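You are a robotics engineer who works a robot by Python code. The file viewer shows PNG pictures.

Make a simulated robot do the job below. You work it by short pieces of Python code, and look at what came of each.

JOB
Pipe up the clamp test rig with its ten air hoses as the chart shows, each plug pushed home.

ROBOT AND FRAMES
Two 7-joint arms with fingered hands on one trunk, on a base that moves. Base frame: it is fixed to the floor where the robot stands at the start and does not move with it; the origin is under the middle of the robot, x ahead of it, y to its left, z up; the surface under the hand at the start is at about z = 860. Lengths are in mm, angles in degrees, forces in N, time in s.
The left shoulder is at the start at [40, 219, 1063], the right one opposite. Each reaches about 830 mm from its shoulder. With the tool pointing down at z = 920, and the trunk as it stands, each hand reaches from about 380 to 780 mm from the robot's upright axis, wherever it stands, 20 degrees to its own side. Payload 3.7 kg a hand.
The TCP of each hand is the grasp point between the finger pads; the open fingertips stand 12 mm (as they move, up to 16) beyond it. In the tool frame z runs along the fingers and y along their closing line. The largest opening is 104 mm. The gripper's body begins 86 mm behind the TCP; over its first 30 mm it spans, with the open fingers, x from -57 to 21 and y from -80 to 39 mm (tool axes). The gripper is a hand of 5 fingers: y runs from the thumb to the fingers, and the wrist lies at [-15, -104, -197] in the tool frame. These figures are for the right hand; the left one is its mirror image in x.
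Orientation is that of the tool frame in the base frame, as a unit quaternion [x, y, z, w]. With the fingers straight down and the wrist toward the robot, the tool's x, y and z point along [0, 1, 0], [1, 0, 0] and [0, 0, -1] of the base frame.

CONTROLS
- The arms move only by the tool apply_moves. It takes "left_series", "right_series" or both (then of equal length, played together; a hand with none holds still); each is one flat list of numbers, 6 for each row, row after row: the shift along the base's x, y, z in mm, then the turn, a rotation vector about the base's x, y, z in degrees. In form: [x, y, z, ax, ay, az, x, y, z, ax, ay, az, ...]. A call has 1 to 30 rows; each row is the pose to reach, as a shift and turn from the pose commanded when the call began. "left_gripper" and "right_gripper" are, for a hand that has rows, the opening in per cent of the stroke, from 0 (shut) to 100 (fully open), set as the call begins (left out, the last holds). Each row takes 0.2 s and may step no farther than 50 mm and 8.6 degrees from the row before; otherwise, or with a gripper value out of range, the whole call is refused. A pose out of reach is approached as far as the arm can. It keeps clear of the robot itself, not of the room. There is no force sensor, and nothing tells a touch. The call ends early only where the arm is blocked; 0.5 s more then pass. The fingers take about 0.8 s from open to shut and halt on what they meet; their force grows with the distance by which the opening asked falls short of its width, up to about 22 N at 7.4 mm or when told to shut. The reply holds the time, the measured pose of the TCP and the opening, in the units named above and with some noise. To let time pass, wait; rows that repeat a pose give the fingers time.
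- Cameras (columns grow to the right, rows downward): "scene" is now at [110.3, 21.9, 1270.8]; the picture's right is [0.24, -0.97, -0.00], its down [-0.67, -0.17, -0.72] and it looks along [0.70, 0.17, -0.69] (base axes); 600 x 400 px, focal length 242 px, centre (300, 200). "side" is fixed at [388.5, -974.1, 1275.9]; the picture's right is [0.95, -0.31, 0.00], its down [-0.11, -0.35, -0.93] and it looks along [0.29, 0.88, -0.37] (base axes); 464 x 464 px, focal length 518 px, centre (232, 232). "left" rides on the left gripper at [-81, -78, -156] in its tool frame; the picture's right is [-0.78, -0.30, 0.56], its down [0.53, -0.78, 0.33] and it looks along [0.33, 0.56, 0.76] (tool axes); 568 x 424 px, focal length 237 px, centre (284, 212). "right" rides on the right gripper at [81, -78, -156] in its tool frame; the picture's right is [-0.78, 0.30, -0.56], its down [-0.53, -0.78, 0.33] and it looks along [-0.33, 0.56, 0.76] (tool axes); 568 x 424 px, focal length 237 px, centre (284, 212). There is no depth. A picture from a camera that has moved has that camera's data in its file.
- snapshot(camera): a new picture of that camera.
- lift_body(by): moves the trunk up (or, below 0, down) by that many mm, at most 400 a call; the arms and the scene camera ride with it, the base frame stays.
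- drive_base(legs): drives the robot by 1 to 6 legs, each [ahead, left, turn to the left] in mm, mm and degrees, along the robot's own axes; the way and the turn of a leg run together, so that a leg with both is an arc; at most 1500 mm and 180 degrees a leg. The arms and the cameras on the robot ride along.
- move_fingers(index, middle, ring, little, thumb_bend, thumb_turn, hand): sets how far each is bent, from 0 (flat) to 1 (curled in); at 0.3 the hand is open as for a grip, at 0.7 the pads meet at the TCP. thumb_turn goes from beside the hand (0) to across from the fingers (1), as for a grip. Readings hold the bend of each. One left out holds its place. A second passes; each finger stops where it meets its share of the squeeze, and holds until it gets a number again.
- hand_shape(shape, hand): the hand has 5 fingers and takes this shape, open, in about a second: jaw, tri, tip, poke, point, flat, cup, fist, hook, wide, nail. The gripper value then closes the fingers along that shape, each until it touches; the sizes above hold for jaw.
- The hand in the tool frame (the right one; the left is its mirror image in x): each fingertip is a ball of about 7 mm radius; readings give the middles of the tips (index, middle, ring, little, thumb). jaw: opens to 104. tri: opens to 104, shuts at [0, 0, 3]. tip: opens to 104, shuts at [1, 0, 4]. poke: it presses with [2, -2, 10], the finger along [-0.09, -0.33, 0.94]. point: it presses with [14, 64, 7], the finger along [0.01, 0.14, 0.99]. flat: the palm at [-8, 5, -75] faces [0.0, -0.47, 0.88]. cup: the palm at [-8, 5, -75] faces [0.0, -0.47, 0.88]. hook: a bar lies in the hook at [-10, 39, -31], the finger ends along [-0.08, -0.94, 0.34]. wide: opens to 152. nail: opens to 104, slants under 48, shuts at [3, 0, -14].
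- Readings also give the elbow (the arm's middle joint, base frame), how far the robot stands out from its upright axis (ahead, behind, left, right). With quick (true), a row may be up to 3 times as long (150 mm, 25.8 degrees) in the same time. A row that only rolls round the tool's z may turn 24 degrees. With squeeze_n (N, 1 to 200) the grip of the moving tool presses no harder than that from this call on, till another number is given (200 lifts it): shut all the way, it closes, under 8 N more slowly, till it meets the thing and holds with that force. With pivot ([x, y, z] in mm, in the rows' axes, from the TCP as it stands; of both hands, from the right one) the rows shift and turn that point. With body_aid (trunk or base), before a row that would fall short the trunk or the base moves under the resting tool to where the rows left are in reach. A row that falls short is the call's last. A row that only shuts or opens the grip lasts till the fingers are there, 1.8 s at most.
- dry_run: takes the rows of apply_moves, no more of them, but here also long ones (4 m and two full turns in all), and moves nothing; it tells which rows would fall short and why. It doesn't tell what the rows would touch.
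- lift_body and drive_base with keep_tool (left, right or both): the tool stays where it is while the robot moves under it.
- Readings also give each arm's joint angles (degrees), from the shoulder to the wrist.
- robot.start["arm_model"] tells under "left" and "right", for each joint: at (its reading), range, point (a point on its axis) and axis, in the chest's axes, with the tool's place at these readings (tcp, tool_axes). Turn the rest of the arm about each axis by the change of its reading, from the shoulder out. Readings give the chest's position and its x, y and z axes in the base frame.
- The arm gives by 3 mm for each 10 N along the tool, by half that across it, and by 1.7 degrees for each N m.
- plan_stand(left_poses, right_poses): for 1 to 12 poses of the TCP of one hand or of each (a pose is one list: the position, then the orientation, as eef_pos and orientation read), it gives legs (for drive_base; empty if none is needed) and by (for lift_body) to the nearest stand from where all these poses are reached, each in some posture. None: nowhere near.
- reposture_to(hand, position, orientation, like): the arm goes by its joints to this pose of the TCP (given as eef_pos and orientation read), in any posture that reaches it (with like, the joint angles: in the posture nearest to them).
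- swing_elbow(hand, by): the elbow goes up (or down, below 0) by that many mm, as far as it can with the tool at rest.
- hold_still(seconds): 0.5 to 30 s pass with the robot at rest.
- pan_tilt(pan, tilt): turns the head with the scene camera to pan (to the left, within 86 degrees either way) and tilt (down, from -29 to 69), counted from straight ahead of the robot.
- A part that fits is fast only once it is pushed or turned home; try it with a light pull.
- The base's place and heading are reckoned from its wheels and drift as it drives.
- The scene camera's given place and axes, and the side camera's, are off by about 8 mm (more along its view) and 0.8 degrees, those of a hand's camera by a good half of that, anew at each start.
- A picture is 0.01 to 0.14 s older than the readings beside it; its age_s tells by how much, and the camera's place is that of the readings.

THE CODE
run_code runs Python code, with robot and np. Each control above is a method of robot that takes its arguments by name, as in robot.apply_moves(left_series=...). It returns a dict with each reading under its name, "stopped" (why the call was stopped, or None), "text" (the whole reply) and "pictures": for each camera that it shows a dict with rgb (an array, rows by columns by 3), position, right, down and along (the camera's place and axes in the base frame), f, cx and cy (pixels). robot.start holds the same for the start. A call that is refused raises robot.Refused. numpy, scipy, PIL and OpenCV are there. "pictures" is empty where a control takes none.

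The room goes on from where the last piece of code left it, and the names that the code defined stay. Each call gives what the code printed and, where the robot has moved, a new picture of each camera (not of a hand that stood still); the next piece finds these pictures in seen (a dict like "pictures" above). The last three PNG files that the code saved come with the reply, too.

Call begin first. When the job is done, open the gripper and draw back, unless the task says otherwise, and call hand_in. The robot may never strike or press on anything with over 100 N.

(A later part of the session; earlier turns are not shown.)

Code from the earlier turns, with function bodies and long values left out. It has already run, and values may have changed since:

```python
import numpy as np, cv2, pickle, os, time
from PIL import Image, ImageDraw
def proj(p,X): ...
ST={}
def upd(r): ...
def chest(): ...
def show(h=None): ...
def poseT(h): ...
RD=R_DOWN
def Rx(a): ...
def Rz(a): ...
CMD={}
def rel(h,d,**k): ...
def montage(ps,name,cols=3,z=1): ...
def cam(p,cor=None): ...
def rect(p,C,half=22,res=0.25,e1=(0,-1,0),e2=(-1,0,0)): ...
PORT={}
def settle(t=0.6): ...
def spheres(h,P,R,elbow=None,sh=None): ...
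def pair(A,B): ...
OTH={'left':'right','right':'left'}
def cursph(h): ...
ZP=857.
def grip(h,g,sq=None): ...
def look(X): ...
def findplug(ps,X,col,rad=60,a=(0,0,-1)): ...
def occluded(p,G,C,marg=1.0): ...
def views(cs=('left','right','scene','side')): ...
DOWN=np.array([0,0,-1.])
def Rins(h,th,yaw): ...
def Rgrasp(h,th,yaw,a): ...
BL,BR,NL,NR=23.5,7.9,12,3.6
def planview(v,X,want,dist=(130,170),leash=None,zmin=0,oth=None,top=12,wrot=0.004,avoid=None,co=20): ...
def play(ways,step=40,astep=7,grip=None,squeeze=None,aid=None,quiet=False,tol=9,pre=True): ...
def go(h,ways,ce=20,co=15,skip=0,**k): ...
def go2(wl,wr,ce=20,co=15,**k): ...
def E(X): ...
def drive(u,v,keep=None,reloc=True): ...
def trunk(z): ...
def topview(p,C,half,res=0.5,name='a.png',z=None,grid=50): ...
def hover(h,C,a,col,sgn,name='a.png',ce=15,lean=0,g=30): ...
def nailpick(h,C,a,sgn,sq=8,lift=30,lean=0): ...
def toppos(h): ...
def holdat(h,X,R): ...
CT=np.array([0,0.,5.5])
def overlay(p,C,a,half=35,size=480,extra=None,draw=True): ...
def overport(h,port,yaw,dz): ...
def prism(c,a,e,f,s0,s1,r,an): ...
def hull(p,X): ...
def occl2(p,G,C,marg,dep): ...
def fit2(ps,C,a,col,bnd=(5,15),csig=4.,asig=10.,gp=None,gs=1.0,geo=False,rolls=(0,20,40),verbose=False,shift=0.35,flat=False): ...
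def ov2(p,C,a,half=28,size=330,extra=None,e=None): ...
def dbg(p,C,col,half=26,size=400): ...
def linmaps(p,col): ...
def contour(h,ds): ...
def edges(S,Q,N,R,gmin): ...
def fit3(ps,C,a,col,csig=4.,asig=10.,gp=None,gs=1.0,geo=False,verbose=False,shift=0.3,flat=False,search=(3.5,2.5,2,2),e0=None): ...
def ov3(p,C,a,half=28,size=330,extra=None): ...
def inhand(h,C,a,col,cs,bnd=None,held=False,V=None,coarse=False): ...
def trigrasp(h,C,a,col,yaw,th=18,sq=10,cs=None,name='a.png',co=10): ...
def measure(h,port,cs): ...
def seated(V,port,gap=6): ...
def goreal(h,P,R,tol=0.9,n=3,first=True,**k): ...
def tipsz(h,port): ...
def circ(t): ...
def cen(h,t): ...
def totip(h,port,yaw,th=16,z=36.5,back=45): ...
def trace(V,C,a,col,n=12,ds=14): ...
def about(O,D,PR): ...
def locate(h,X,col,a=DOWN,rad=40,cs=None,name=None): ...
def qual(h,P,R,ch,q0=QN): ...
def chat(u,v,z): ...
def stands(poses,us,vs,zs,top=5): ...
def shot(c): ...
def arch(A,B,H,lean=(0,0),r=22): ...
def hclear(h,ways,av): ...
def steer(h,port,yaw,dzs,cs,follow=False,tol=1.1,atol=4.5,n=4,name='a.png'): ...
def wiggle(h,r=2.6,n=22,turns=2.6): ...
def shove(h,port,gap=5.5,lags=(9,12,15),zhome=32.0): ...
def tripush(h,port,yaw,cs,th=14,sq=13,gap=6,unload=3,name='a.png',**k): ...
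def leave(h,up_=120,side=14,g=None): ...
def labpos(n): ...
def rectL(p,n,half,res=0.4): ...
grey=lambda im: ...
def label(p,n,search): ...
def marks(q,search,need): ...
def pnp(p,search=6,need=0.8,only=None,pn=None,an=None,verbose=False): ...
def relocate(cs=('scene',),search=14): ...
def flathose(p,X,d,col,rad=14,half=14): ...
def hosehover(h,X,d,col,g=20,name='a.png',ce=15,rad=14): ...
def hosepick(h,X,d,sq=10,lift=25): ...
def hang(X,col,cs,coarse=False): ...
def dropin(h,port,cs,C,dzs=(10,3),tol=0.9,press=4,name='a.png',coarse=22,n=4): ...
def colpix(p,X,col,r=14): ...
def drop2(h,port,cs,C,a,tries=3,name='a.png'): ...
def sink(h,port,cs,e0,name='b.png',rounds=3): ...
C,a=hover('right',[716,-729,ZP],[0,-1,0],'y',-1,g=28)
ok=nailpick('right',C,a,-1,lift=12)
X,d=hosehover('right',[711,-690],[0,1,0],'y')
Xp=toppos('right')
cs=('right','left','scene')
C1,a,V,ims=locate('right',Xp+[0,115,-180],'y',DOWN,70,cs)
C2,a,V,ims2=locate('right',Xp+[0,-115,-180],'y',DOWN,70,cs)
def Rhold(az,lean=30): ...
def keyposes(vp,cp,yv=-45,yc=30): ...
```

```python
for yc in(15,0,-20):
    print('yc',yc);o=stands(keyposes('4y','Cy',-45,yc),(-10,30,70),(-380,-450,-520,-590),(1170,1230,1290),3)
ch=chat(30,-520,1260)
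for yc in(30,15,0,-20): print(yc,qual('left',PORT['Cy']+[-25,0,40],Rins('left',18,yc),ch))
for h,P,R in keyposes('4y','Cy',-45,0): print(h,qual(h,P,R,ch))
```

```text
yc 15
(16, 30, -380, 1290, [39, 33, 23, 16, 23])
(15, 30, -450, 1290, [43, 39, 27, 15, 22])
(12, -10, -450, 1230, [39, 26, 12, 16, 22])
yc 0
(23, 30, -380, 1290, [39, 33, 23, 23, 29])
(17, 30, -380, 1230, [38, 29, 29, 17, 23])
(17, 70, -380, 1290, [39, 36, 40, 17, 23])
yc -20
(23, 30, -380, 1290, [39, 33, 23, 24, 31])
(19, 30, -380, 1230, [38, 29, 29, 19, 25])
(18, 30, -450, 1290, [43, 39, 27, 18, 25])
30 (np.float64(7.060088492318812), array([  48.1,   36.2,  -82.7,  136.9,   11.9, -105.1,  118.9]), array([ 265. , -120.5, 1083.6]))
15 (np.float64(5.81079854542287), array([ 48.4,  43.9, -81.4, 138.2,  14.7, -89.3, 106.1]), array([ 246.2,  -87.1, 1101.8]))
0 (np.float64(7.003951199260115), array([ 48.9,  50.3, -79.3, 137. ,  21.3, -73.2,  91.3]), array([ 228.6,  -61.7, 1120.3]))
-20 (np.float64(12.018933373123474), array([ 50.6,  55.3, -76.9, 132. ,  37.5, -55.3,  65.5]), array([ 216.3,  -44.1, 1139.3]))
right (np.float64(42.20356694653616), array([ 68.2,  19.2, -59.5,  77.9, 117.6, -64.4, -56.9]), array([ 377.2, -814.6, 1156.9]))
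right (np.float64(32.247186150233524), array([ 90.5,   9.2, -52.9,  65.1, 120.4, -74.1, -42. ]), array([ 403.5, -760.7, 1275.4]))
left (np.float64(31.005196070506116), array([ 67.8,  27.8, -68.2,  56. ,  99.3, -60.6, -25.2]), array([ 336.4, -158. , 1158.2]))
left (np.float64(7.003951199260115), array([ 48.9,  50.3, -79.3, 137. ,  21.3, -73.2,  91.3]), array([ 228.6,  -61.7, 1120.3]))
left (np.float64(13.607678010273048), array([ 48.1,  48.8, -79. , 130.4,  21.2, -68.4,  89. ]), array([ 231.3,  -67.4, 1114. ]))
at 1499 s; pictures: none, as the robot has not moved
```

```python
s='''
def Rhold(az,lean=30): return Rz(az)@Rx(lean)@Rz(90)@RD
def chord(vp,cp):
    A,B=PORT[vp],PORT[cp];return np.degrees(np.arctan2(*(A-B)[1::-1])),(A+B)/2
def twoplugs(col,cs,az,name='b.png',sp=110,dz=-176,rad=70):
    Xp=toppos('right');d=Rz(az)@[sp,0,0];out=[];ims=[];V=views(cs)
    for s_ in(1,-1):
        X=Xp+s_*d+[0,0,dz]
        ps=[p for p in V.values() if not occluded(p,proj(p,X)[None],X,2)[0] and 0<proj(p,X)[0]<2*p['cx'] and 0<proj(p,X)[1]<2*p['cy']]
        import io,contextlib
        with contextlib.redirect_stdout(io.StringIO()): r=findplug(ps,X,col,rad,DOWN)
        if r is None: print('not found',s_);out.append((X,DOWN));continue
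        C,a=fit3(ps,*r,col);out.append((C,a));ims+=[ov3(p,C,a,35,220) for p in ps]
        print('back' if s_>0 else 'front',C,'rel',C-Xp,'axis',np.round(a,2).tolist(),'fit %.2f n%d'%(LAST['cost'],LAST['ne']),[p['cam'] for p in ps])
    if name: montage(ims,name,6)
    return out
'''
open('lib51.py','w').write(s);exec(s)
trunk(1260)
go('right',[holdat('right',[660,-720,1300],Rhold(-45,10)),holdat('right',[640,-640,1310],Rhold(13,30))],astep=4,step=20)
drive(20,-420);settle(1.5);show()
az,M=chord('4y','Cy');print(az,M)
cs=('right','left','scene','side')
PLG=twoplugs('y',cs,13)
```

```text
rig at [1.26, 20.09, 0.0, 1.62] marks 24 rms 0.04 base [  19.2 -423.8    0. ]
left T [ 479.  -122.1 1201.9] z [-0.1, -0.29, -0.95] y [0.94, -0.34, 0.0] open 24.2 q [89.2, 69.7, -60.1, 101.8, 103.3, -78.5, 18.5] elb [ 172.8   97.2 1240.2]
right T [ 521.  -535.3 1296.4] z [-0.11, 0.49, -0.87] y [-0.19, 0.85, 0.5] open 0.0 q [85.0, 31.8, -36.5, 65.2, 125.5, -99.5, -48.0] elb [ 356.5 -778.9 1227.4]
13.518770675749597 [ 508.9 -401.4  910.9]
back [ 630.3 -514.6 1133.8] rel [ 110.6   31.5 -173.1] axis [0.25, 0.08, -0.96] fit 0.32 n137 ['right', 'left', 'scene']
front [ 410.3 -549.3 1133.3] rel [-109.4   -3.1 -173.6] axis [-0.02, 0.07, -1.0] fit 0.39 n113 ['right', 'scene']
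at 1516 s; pictures: scene, right, left, side, b.png
```

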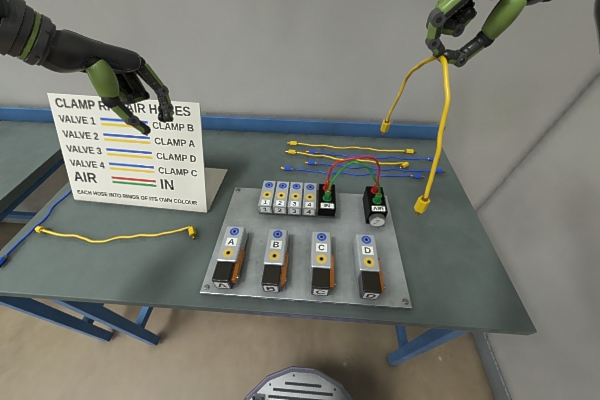

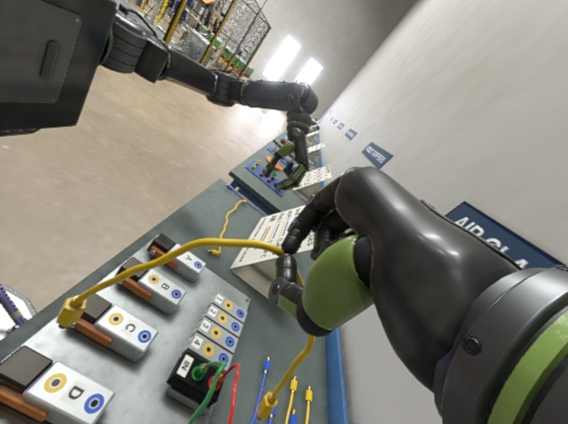

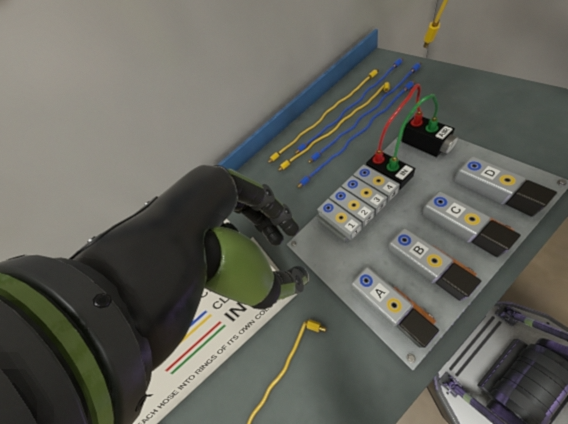

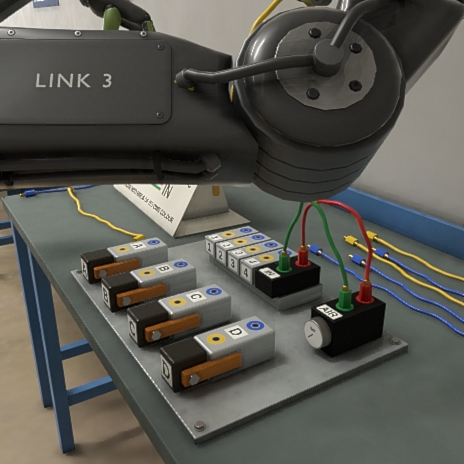

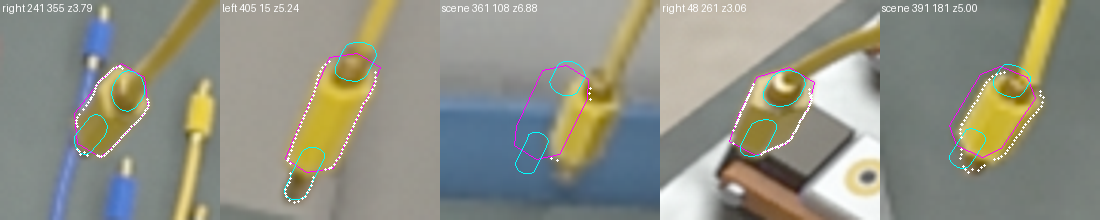

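```python
s='''
def still(X,col,cs,a=DOWN,coarse=30,tries=3):
    """locate a hanging plug once it has stopped swaying"""
    import io,contextlib
    C=np.asarray(X,float)
    for k in range(tries):
        V=views(cs);ps=[p for p in V.values() if not occluded(p,proj(p,C)[None],C,2)[0] and 0<proj(p,C)[0]<2*p['cx'] and 0<proj(p,C)[1]<2*p['cy']]
        if k==0 or LAST['cost']>0.6 or LAST['miss']>LAST['ne']*0.5:
            with contextlib.redirect_stdout(io.StringIO()): r=findplug(ps,C,col,coarse,a)
            if r is not None and np.linalg.norm(r[0]-C)<coarse*1.3: C,a=r[0],(r[1] if r[1]@a>0.9 else a)
            else: print('coarse failed')
        C0=C;C,a=fit3(ps,C,a,col);ok=LAST['cost']<0.6 and np.abs(LAST['shift']).max()<1.2
        if ok: break
        settle(1.5)
    print('plug',C,'axis',np.round(a,2).tolist(),'fit %.2f n%d/%d'%(LAST['cost'],LAST['ne'],LAST['miss']),[p['cam'] for p in ps])
    return C,a,V
def approach(h,C,a,yaw,col,cs,th=18,av=None,via=None):
    sg=1 if h=='left' else -1;R=Rgrasp(h,th,yaw,a);P=C-R@CT
    w=(via or [])+[(P+R@[sg*75,0,-70],R),(P+R@[sg*48,0,-8],R)]
    if av is not None: print('hose clearance',hclear(h,w,av),end=' ')
    print('pair at grasp',pair(spheres(h,P,R),cursph(OTH[h])))
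    go(h,w,ce=8,co=8,grip=32);settle(1)
    return still(C,col,cs,a,20)
'''
open('lib52.py','w').write(s);exec(s)
Cb,ab=PLG[0];Cn=PORT['4y']+[18,22,52];d=Cn-Cb;P,R=CMD['right']
go('right',[(P+[d[0],d[1]+15,-20],R),(P+d,R)],step=18);settle(2.5)
C,a,V=still(Cn,'y',cs,ab)
C,a,V=approach('left',C,a,-45,'y',cs)
C,a=trigrasp('left',C,a,'y',-45,th=18,cs=cs,name='c.png',co=5)
```

```text
plug [ 618.5 -373.3  964.1] axis [0.27, 0.0, -0.96] fit 0.54 n108/9 ['right', 'left', 'scene']
pair at grasp (2.3, (17, 0))
plug [ 617.6 -368.2  965.5] axis [0.26, 0.03, -0.97] fit 0.36 n138/0 ['right', 'left', 'scene']
left ikerr 0.0 env (41.7, 'valves', 1) other (1.4, (17, 0)) q [ 69.7  28.3 -73.6  78.1  79.3 -46.5  -2.9] elb [ 328.   -54.3 1140.9]
env 41.7 other 1.4 body 233 margin 51
Traceback (most recent call last):
  File "code189", line 30, in <module>
    C,a=trigrasp('left',C,a,'y',-45,th=18,cs=cs,name='c.png',co=5)
        ~~~~~~~~^^^^^^^^^^^^^^^^^^^^^^^^^^^^^^^^^^^^^^^^^^^^^^^^^^
RuntimeError: path not clear
at 1535 s; pictures: scene, right, left, side
```

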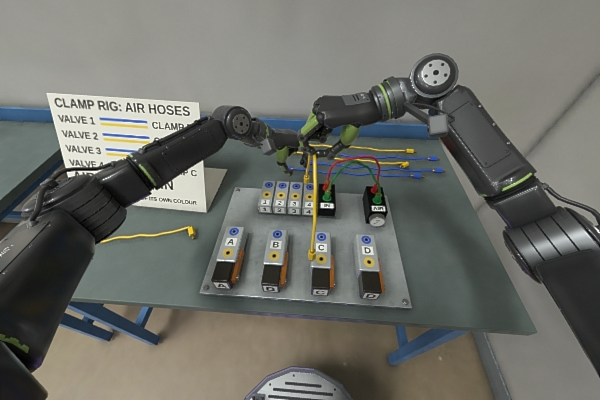

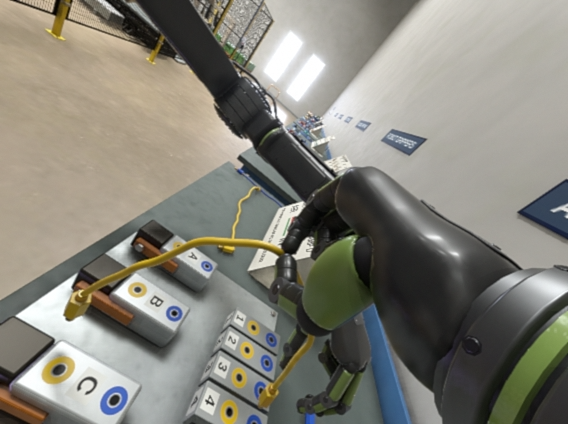

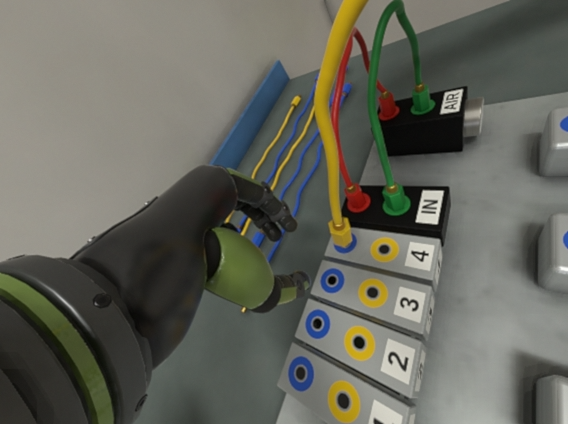

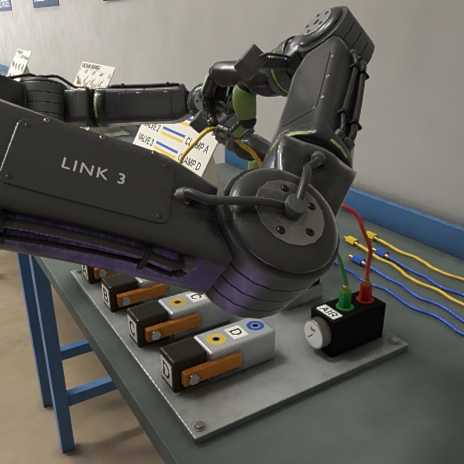

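```python
upd(robot.swing_elbow(hand='right',by=130));show('right');settle(1.5)
for yaw in(-30,-45,-60,-75):
    print(yaw,[pair(spheres('left',C-Rgrasp('left',18,yaw,aa)@CT,Rgrasp('left',18,yaw,aa)),cursph('right'))[0] for aa in(a,(a+DOWN)/2,DOWN)],np.round(qual('left',C,Rgrasp('left',18,yaw,a),chest())[1]))
C,a,V=still(C,'y',cs,a)
```

```text
right T [ 506.8 -379.5 1132.5] z [-0.11, 0.49, -0.87] y [-0.19, 0.84, 0.5] open 0.0 q [94.2, 32.4, -93.5, 81.7, 155.5, -54.5, -73.3] elb [ 359.4 -777.6 1257.5]
-30 [-9.2, -19.3, -3.3] [ 68.  31. -75.  86.  59. -43.  26.]
-45 [1.7, 3.4, 16.5] [ 70.  28. -74.  77.  80. -46.  -3.]
-60 [18.1, 26.1, 35.9] [ 71.  23. -72.  67.  93. -55. -28.]
-75 [35.5, 47.9, 55.0] [ 74.  16. -71.  54.  99. -66. -48.]
plug [ 616.7 -365.8  965.3] axis [0.25, 0.04, -0.97] fit 0.38 n198/2 ['right', 'left', 'scene', 'side']
at 1539 s; pictures: scene, side
```

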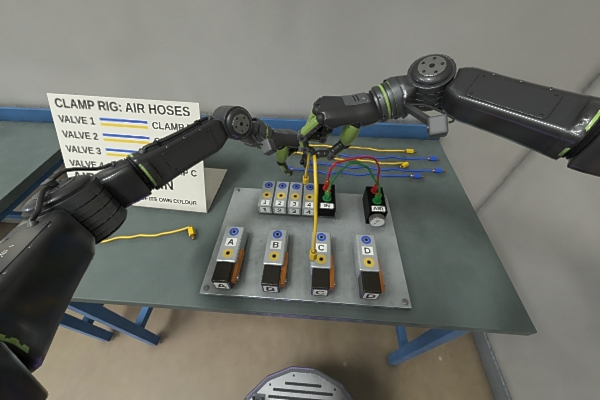

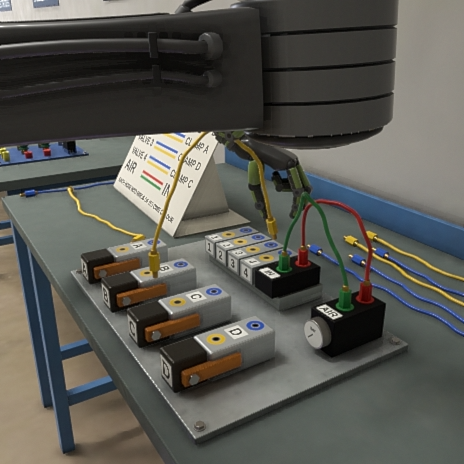

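```python
C,a=trigrasp('left',C,a,'y',-60,th=18,cs=cs,name='c.png',co=8)
go2([overport('left','4y',-48,14)],[(CMD['right'][0]+[-12,-55,-22],CMD['right'][1])],ce=3,co=8,step=15,astep=5);settle(0.6)
e,V=steer('left','4y',-48,[9,3],cs)
```

```text
left c [-4.4 -0.1  6.3] th 17.6 ph 0.5 open 30.9 tips y [ 22.9  23.9 -24.5] rings [16, 16, 23, 16] fit 0.39 n192 sd [0.5 0.5]
left c [ 2.7 -0.8  5.3] th 18.2 ph 1.1 open 30.9 tips y [ 22.9  23.9 -24.5] rings [16, 16, 21, 16] fit 0.51 n184 sd [0.5 0.6]
left c [-1.   1.1  5.9] th 18.7 ph 1.1 open 30.9 tips y [ 22.9  23.9 -24.5] rings [16, 16, 22, 16] fit 0.46 n180 sd [0.5 0.5]
left c [-0.3  1.6  7.1] th 14.1 ph -1.1 open 6.0 tips y [ 10.1  12.3 -11.5] rings [17, 17, 23, 16] fit 0.42 n64 sd [1.7 2. ]
tip-port [ 2.9  1.9 12.8] tilt 3.7 c [0.8 2.7 6.9] th 17 ph -2 fit 0.33 n35 lag [-0.1  0.6 -0.5] [15, 15, 23, 14]
tip-port [-0.2 -0.1  9.3] tilt 1.8 c [1.  1.1 6.4] th 18 ph -1 fit 0.37 n38 lag [ 0.2 -0.3 -1.7] [13, 16, 22, 15]
tip-port [-0.5  0.2  4.5] tilt 1.7 c [0.1 1.2 5.6] th 19 ph -3 fit 0.26 n37 lag [-0.6 -0.2 -1.1] [13, 14, 22, 13]
=> e [-0.2 -0.2  4.2] tilt 0.8
at 1555 s; pictures: scene, right, left, side, c.png, a.png
```

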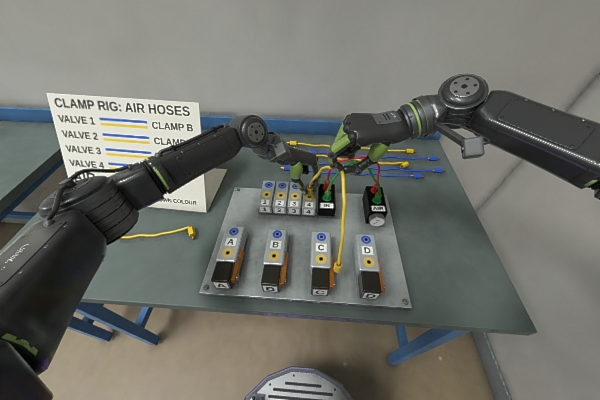

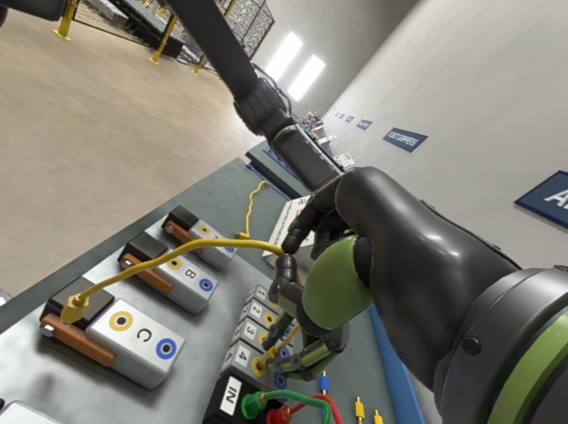

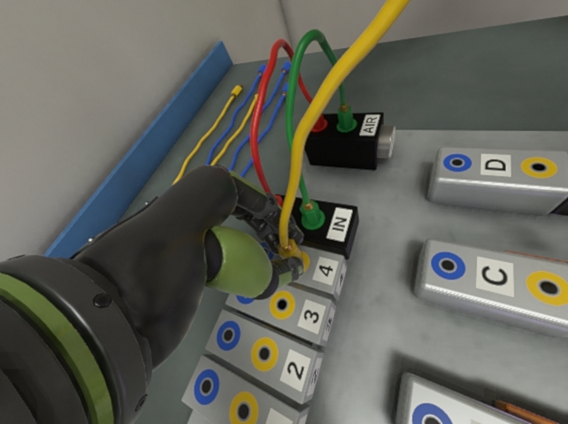

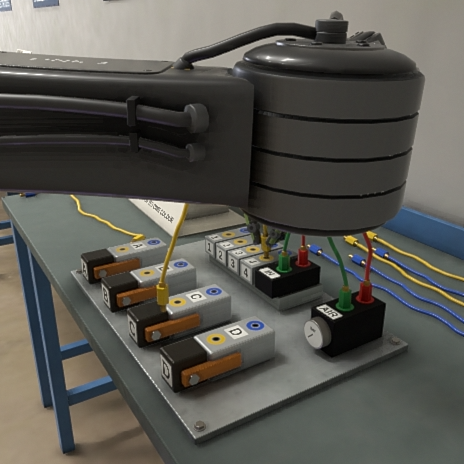

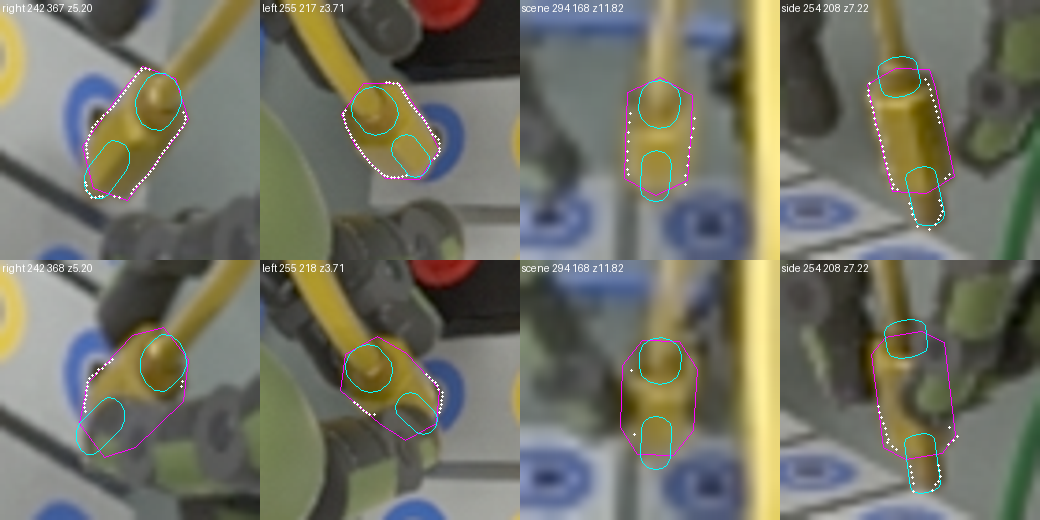

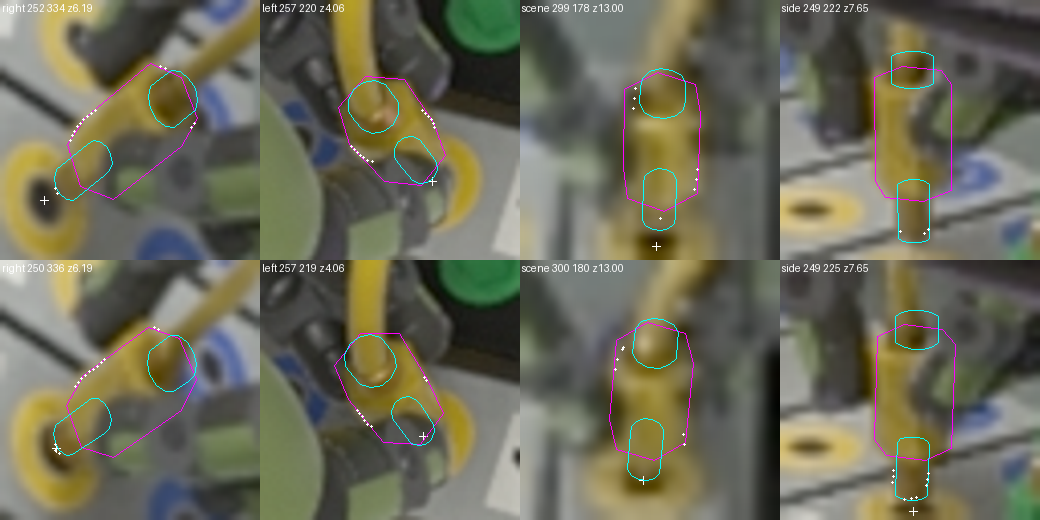

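```python
e=sink('left','4y',cs,e)
if e[2]<-3.5 and np.linalg.norm(e[:2])<3.5: g=tripush('left','4y',-48,cs,th=15,gap=12+e[2])
```

```text
[ 1.1 -1.5 -2. ] lag 2.0 | [-0.6 -1.3 -5.3] lag 1.7
tip-port [-1.1  0.1 -4.6] tilt 1.2 c [0.5 0.1 4.9] th 19 ph -3 fit 0.17 n21 lag [ 0.7 -1.6  1.2] [12, 14, 21, 14]
c [ 2.3 -1.7] z39.9 | push lag6 z39.5 r10.4 c[-0.8 -2.4] | push lag9 z38.9 r10.3 c[ 0.9 -0.2] | wig lag4 z34.0 r10.2 c[-1.5 -0.8] | push lag11 z33.0 r9.5 c[3.1 0.2] | push lag12 z31.8 r9.8 c[0.8 1. ] | wig lag13 z32.7 r10.1 c[0.5 0.8] | push lag15 z31.9 r10.0 c[ 0.9 -0.5] | wig lag13 z30.4 r10.1 c[ 2.  -0.5]
4y gap 3.9 lean [-4.2 -2.2] fit 0.22 n43 sd 0.66
at 1605 s; pictures: scene, left, side, b.png, a.png
```

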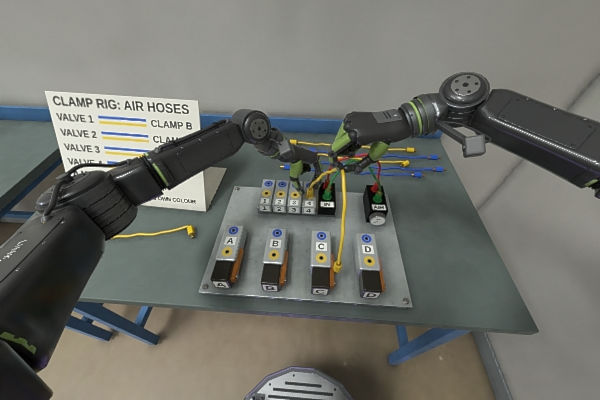

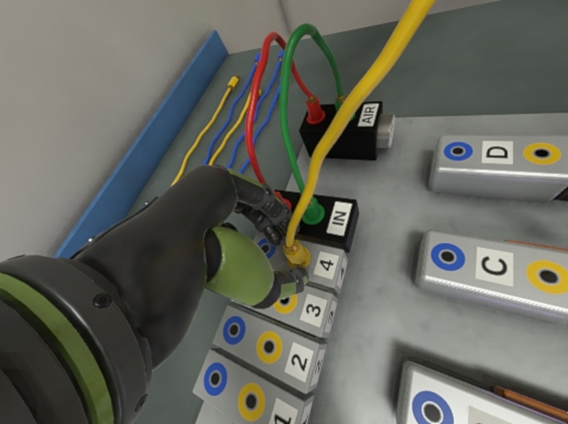

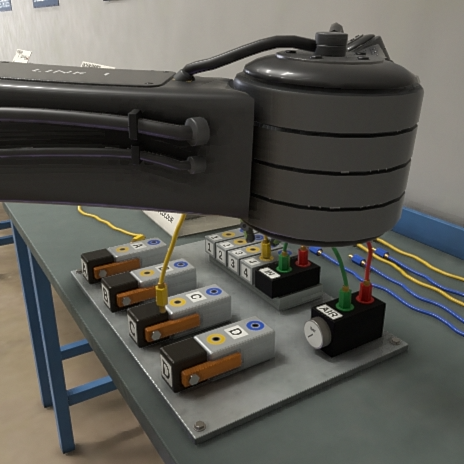

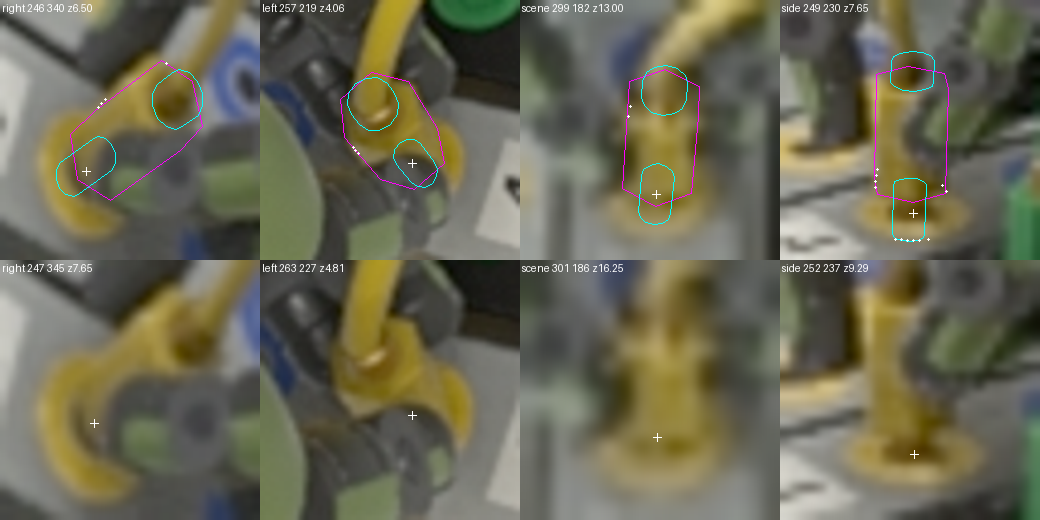

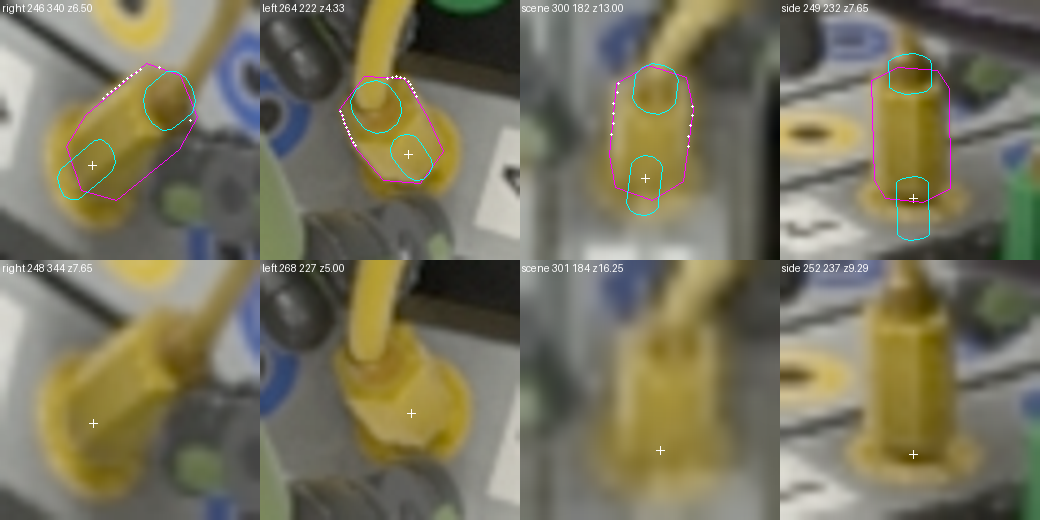

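```python
s=open('lib43.py').read().replace("r[19:]*0.9","r[19:]*0.72").replace("[62]*7","[48]*7");open('lib43.py','w').write(s);exec(s)
s=open('lib45.py').read().replace("montage(im+[overlay(p,PORT[port]+[0,0,12],None,24,260,[PORT[port]]) for p in V.values()],name,len(V))","montage([overlay(p,PORT[port]+[0,0,BL/2],DOWN,24,260) for p in V.values()]+[overlay(p,PORT[port]+[0,0,12],None,24,260) for p in V.values()],name,len(V))")
open('lib45.py','w').write(s);exec(s)
Rp=Rins('left',4,-48);print(pair(spheres('left',PORT['4y']+[0,0,38],Rp),cursph('right')))
g=tripush('left','4y',-48,cs,th=4,gap=3.5,unload=0,zhome=30.5)
```

```text
(20.6, (17, 2))
c [ 1.  -0.9] z33.0 | push lag6 z33.2 r11.0 c[ 3.6 -0.6] | push lag9 z32.1 r10.6 c[2.  0.9] | wig lag9 z32.3 r10.6 c[ 2.5 -0.3] | push lag14 z33.4 r10.8 c[ 3.2 -0.6] | wig lag11 z29.9 r10.7 c[2.6 0.4]
4y gap 2.5 lean [-5.1 -1.8] fit 0.43 n65 sd 0.83
at 1630 s; pictures: scene, left, side, a.png
```

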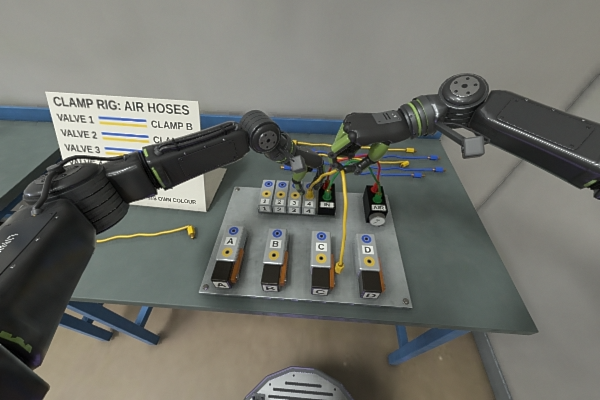

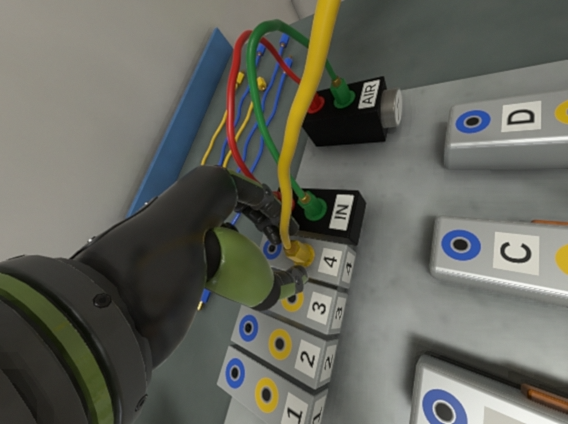

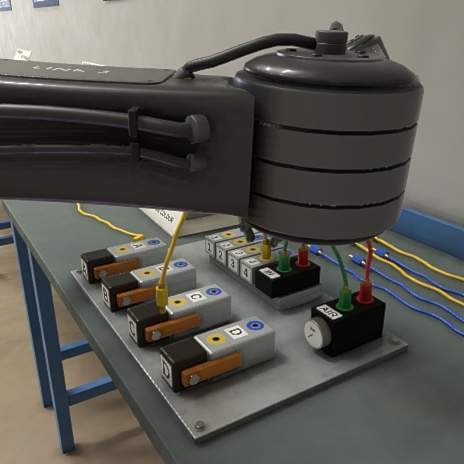

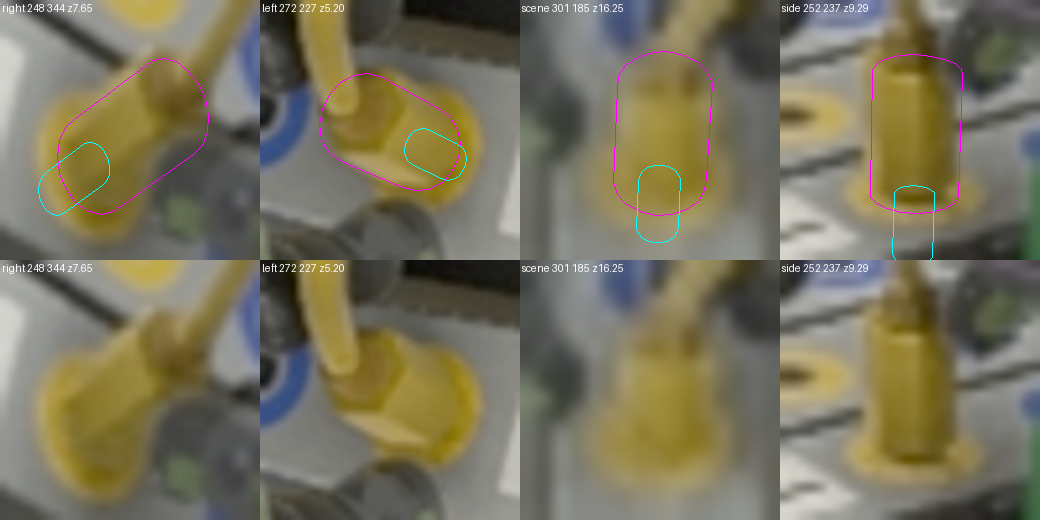

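```python
s='''
def stroke(h,port,depth=15,ff=(-2.0,0)):
    for it in range(3):
        t,P0=tipsz(h,port);c=cen(h,t)
        if np.linalg.norm(c)<1.0 or it==2: break
        rel(h,[-c[0]*0.8,-c[1]*0.8,0],step=4);settle(0.5)
    idx=[0,2] if ST[h+'_shape']=='tip' else [0,1,2];z0=t[idx,2].mean();r0=np.linalg.norm(t[idx,:2],axis=1).mean()
    P,R=CMD[h];D=np.array([ff[0],ff[1],-depth])
    play({h:[(P+D*0.5,R),(P+D,R),(P+D,R)]},step=20,tol=30,pre=False)
    t,P1=tipsz(h,port);print('stroke c0',c,'z0 %.1f r0 %.1f ->'%(z0,r0),'z %.1f r %.1f'%(t[idx,2].mean(),np.linalg.norm(t[idx,:2],axis=1).mean()),'c',c+(P1-P0)[:2],'lag %.1f'%(depth-(P0-P1)[2]))
    play({h:[(P+[0,0,-(P0-P1)[2]+1],R)]},step=8,tol=30,pre=False)
    return t[idx,2].mean()
def look2(port,cs,name='a.png'):
    V=views(cs);g,im=seated(V,port,1.5)
    montage([overlay(p,PORT[port]+[0,0,BL/2],DOWN,24,260) for p in V.values()]+[overlay(p,PORT[port]+[0,0,12],None,24,260) for p in V.values()],name,len(V));return g
'''
open('lib53.py','w').write(s);exec(s)
Rp=Rins('left',8,-48);goreal('left',PORT['4y']+[-1,0.5,34.5]-Rp@[0,1.5,3.7],Rp,step=10,astep=4)
grip('left',0,22);settle(0.5)
stroke('left','4y',16);grip('left',24);settle(0.5);look2('4y',cs)
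```

```text
stroke c0 [-0.6 -0.1] z0 34.4 r0 10.4 -> z 32.0 r 10.0 c [-0.2 -2.7] lag 14.1
4y gap 3.7 lean [-4.3 -1.7] fit 0.36 n64 sd 0.73
at 1644 s; pictures: scene, left, side, a.png
```

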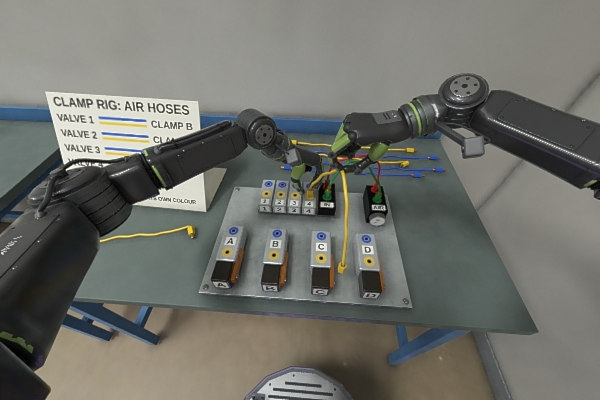

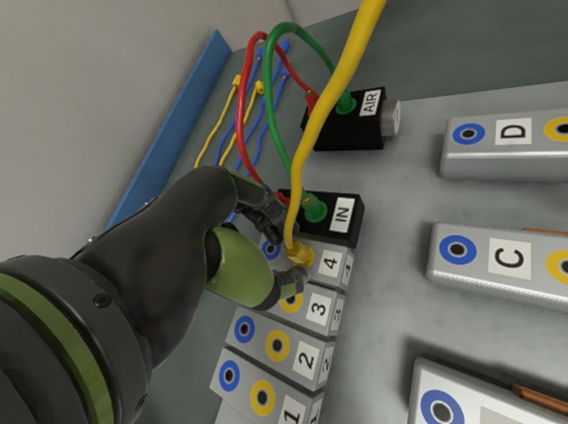

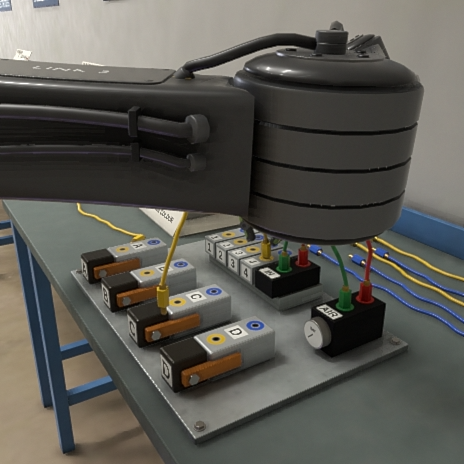

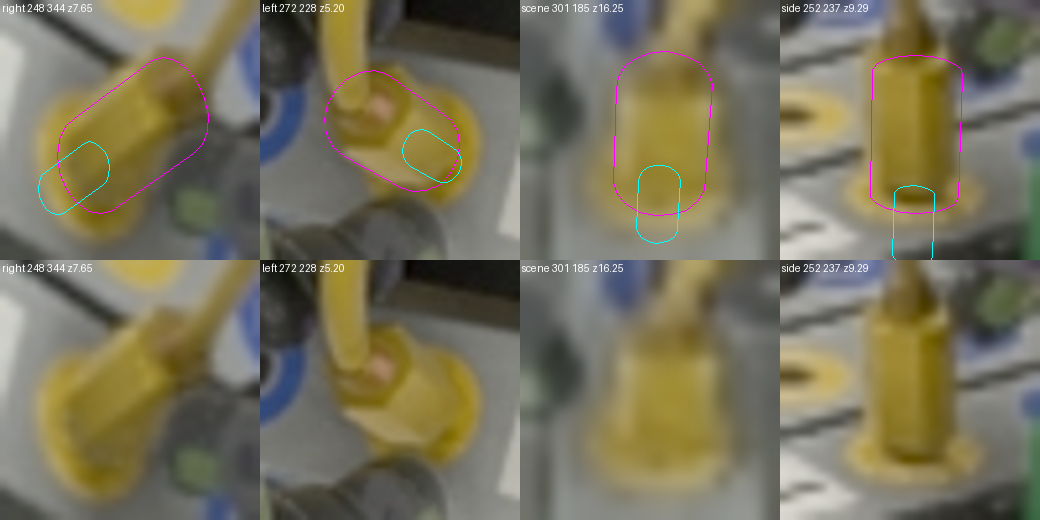

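```python
s='''
def elev(p,port,res=0.2,ticks=(0,24.2,29.2),half=(13,21)):
    """picture of the plug on the upright plane through its axis, facing the camera"""
    X=PORT[port];d=X-p['position'];d[2]=0;d/=np.linalg.norm(d);e1=np.cross(d,[0,0,1.])
    im=Image.fromarray(rect(p,X+[0,0,15],half,res,e1,(0,0,-1))[0]).point(lambda v:int(255*(v/255)**0.75));dr=ImageDraw.Draw(im)
    for t in ticks:
        y=(half[1]+15-t)/res;dr.line([(0,y),(14,y)],fill=(255,0,255));dr.line([(im.width-14,y),(im.width,y)],fill=(255,0,255))
    dr.text((2,2),'%s %s %.0f'%(port,p['cam'][:2],np.degrees(np.arcsin((p['position'][2]-X[2]-15)/np.linalg.norm(p['position']-X)))),fill=(255,255,255));return im
def avgshot(c,n=4):
    ps=[shot(c) for _ in range(n)];p=dict(ps[0]);p['rgb']=np.mean([q['rgb'] for q in ps],0).round().astype(np.uint8)
    return pnp(p,4 if c in('left','right') else 8,0.7)
'''
open('lib54.py','w').write(s);exec(s)
p=avgshot('side');q=avgshot('right')
montage([elev(x,n,0.14) for x in(p,q) for n in('4y','INg','INr','AIRg','AIRr')],'a.png',5)
```

```text
at 1644 s; pictures: a.png
```

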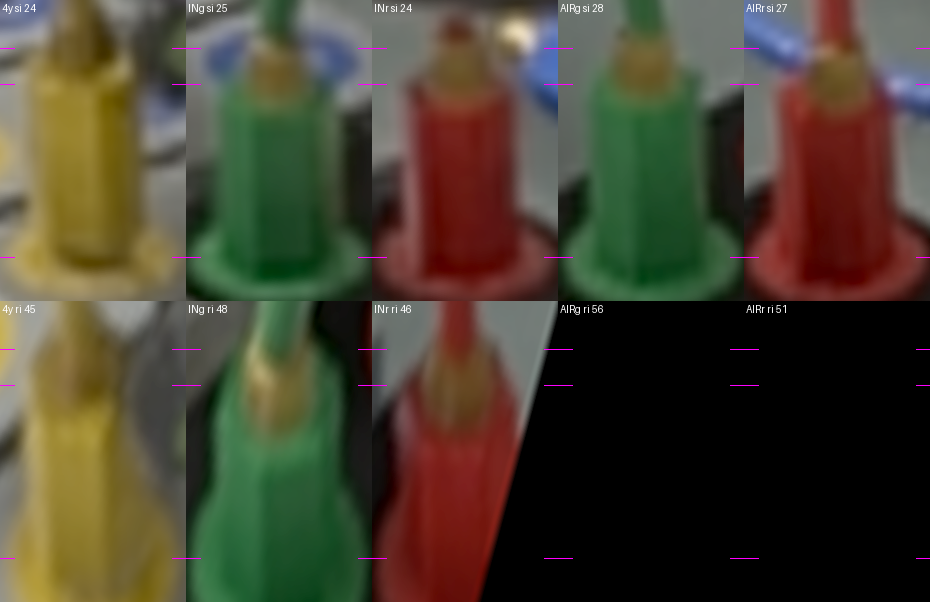

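```python
s='''
def press(h,port,lags=(12,16,19),cam_='side',zstop=29.3):
    for it in range(3):
        t,P0=tipsz(h,port);c0=cen(h,t)
        if np.linalg.norm(c0)<1.0 or it==2: break
        rel(h,[-c0[0]*0.8,-c0[1]*0.8,0],step=4);settle(0.5)
    idx=[0,2] if ST[h+'_shape']=='tip' else [0,1,2];tot=0;lag=0;P=P0;log=['c%s z%.1f'%(c0,t[idx,2].mean())];ims=[];c0=np.clip(c0,-2,2)
    for L in lags:
        for wig in(0,1):
            if wig: wiggle(h,2.4,12,1.6)
            else:
                d=L-lag+(3 if tot==0 else 0.5);c=np.clip((P-P0)[:2]+c0,-3,3)*0.9+np.array([0.12*d,0])
                play({h:[(CMD[h][0]-[c[0],c[1],d],CMD[h][1])]},step=5,tol=30,pre=False);settle(0.5);tot+=d
            t,P=tipsz(h,port);lag=tot-(P0-P)[2];z=t[idx,2].mean()
            log.append('%s lag%.0f/%.0f z%.1f r%.1f c%s'%('w' if wig else 'p',lag,(poseT(h)[0]-CMD[h][0])[2],z,np.linalg.norm(t[idx,:2],axis=1).mean(),(P-P0)[:2]+c0))
            if cam_: ims.append(elev(pnp(shot(cam_),6,0.7) if cam_!='side' else cam(shot(cam_)),port))
            if z<zstop: break
        if z<zstop: break
    print(' | '.join(log))
    play({h:[(CMD[h][0]+[0,0,lag+1],CMD[h][1])]},step=6,tol=30,pre=False)
    return ims
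'''
open('lib55.py','w').write(s);exec(s)
goreal('left',PORT['4y']+[-1,0.5,35]-Rp@[0,1.5,3.7],Rp,step=10,astep=4)
grip('left',0,22);settle(0.5)
ims=press('left','4y');grip('left',24);settle(0.5)
p=avgshot('side');montage(ims+[elev(p,'4y'),elev(p,'INg')],'a.png',8,1.2)
```

```text
c[0.4 0.2] z36.4 | p lag13/14 z34.8 r9.6 c[ 0.9 -2.4] | w lag13/13 z34.5 r9.9 c[ 0.7 -2.1] | p lag17/17 z34.6 r9.6 c[ 2.4 -1.5] | w lag17/17 z34.9 r9.7 c[ 1.3 -1.1] | p lag19/20 z34.8 r9.9 c[-0.2 -1.2] | w lag17/18 z32.0 r10.7 c[-1.7 -1.2]
at 1670 s; pictures: scene, left, side, a.png
```

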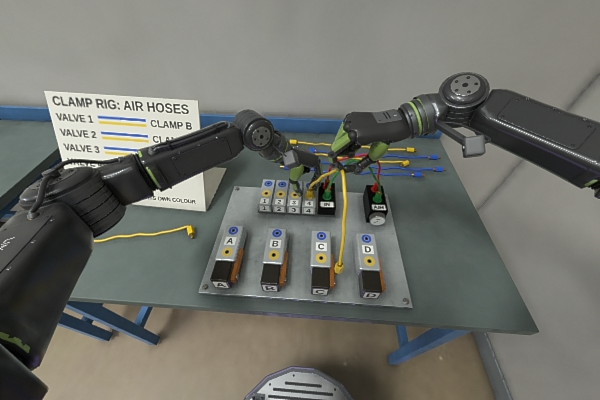

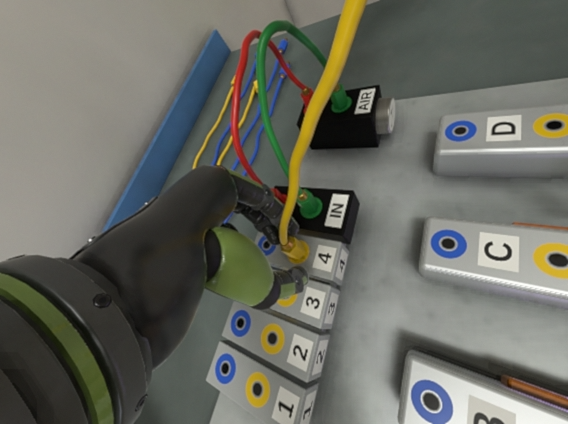

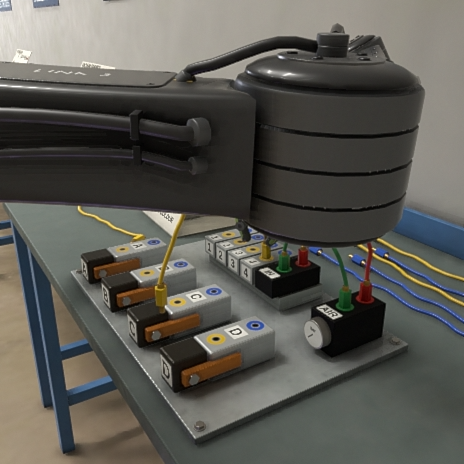

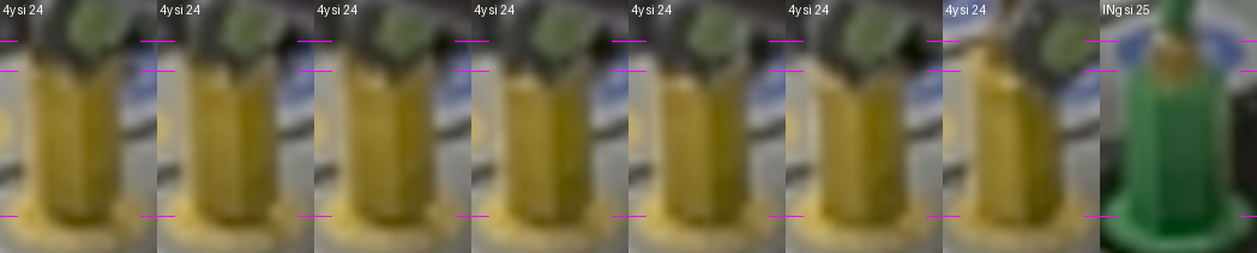

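```python
Rp=Rins('left',10,-48);grip('left',27)
goreal('left',PORT['4y']+[0,0,20]-Rp@[0,0.5,3.7],Rp,step=6,astep=4)
grip('left',0,22);settle(0.6);print(ST['left_opening'])
ims=press('left','4y',lags=(3,7,9),zstop=9);grip('left',26);settle(0.5)
p=avgshot('side');montage(ims+[elev(p,'4y'),elev(p,'INg')],'a.png',8,1.2)
```

```text
7.9
c[ 1.9 -1.1] z21.1 | p lag4/4 z19.5 r12.8 c[0.8 0.2] | w lag2/1 z20.6 r13.4 c[-4.  -0.1] | p lag8/6 z19.7 r13.0 c[-3.4  2.1] | w lag7/6 z19.3 r13.3 c[-3.6  2.1] | p lag8/7 z18.0 r13.2 c[-3.   0.7] | w lag8/7 z17.9 r13.5 c[-2.8  0.3]
at 1702 s; pictures: scene, left, side, a.png
```

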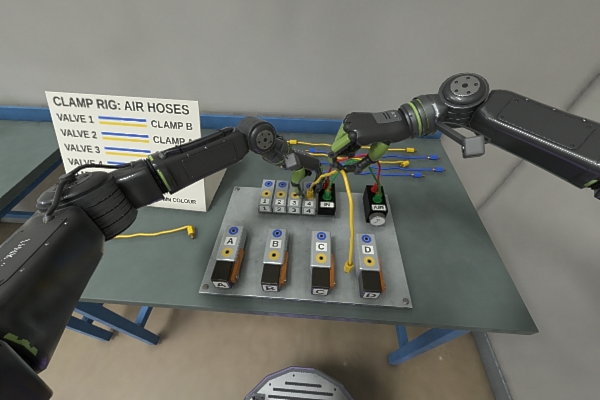

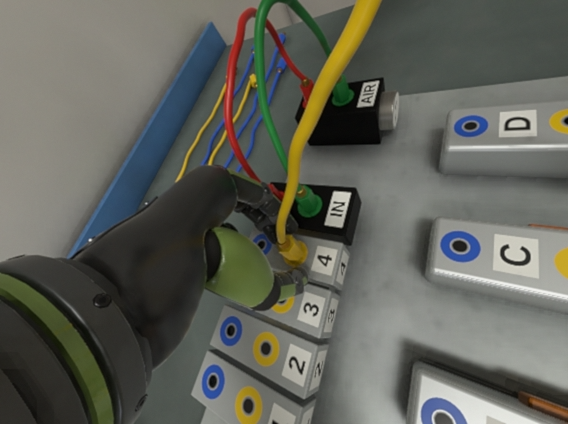

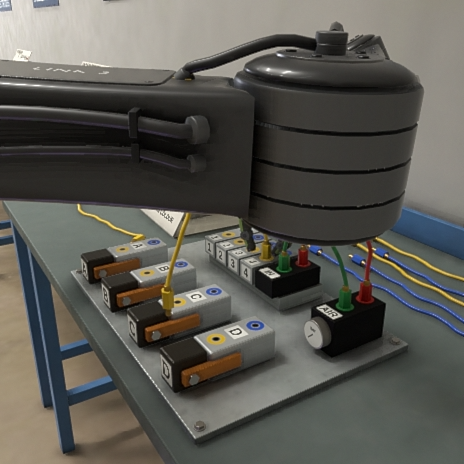

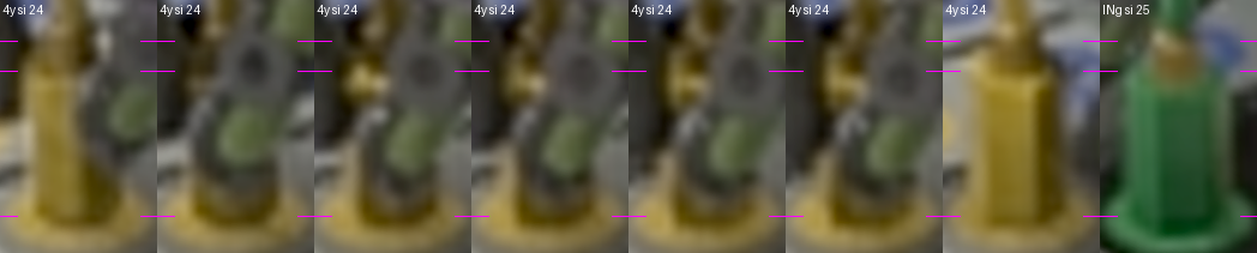

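```python
s='''
def seg(A,B,r=15,n=8): return np.c_[np.linspace(A,B,n),np.full(n,r)]
def avRG():
    return np.vstack([arch(PORT['INg']+[0,0,30],PORT['AIRg']+[0,0,30],105,(-5,10),16),arch(PORT['INr']+[0,0,30],PORT['AIRr']+[0,0,30],95,(15,0),16)])
'''
open('lib56.py','w').write(s);exec(s)
leave('left',60,40)
Xp=toppos('right');av=np.vstack([avRG(),seg(PORT['4y']+[0,0,20],Xp,22),seg(Xp,Xp+[-110,-10,-190],22)])
w=planview('left',PORT['4y']+[0,0,10],[0.0,0.93,0.36],dist=(160,200),avoid=av)
ways=[(CMD['left'][0]+[20,70,10],CMD['left'][1]),w];print(hclear('left',ways,av))
go('left',ways,ce=15);settle(0.6)
q=avgshot('left');p=avgshot('side');print(q['nring'])
montage([elev(x,n,0.14) for x in(q,p) for n in('4y','INg','INr')],'a.png',6)
```

```text
view left (60, -15, -30, (0.75, -0.4), 160) off 17 P [ 725.8 -322.2  938.2] {'env': np.float64(38.0), 'oth': np.float64(98.0), 'mg': np.float64(40.0), 'el': array([ 331., -110., 1087.])}
68.8
8
at 1709 s; pictures: scene, left, side, a.png
```

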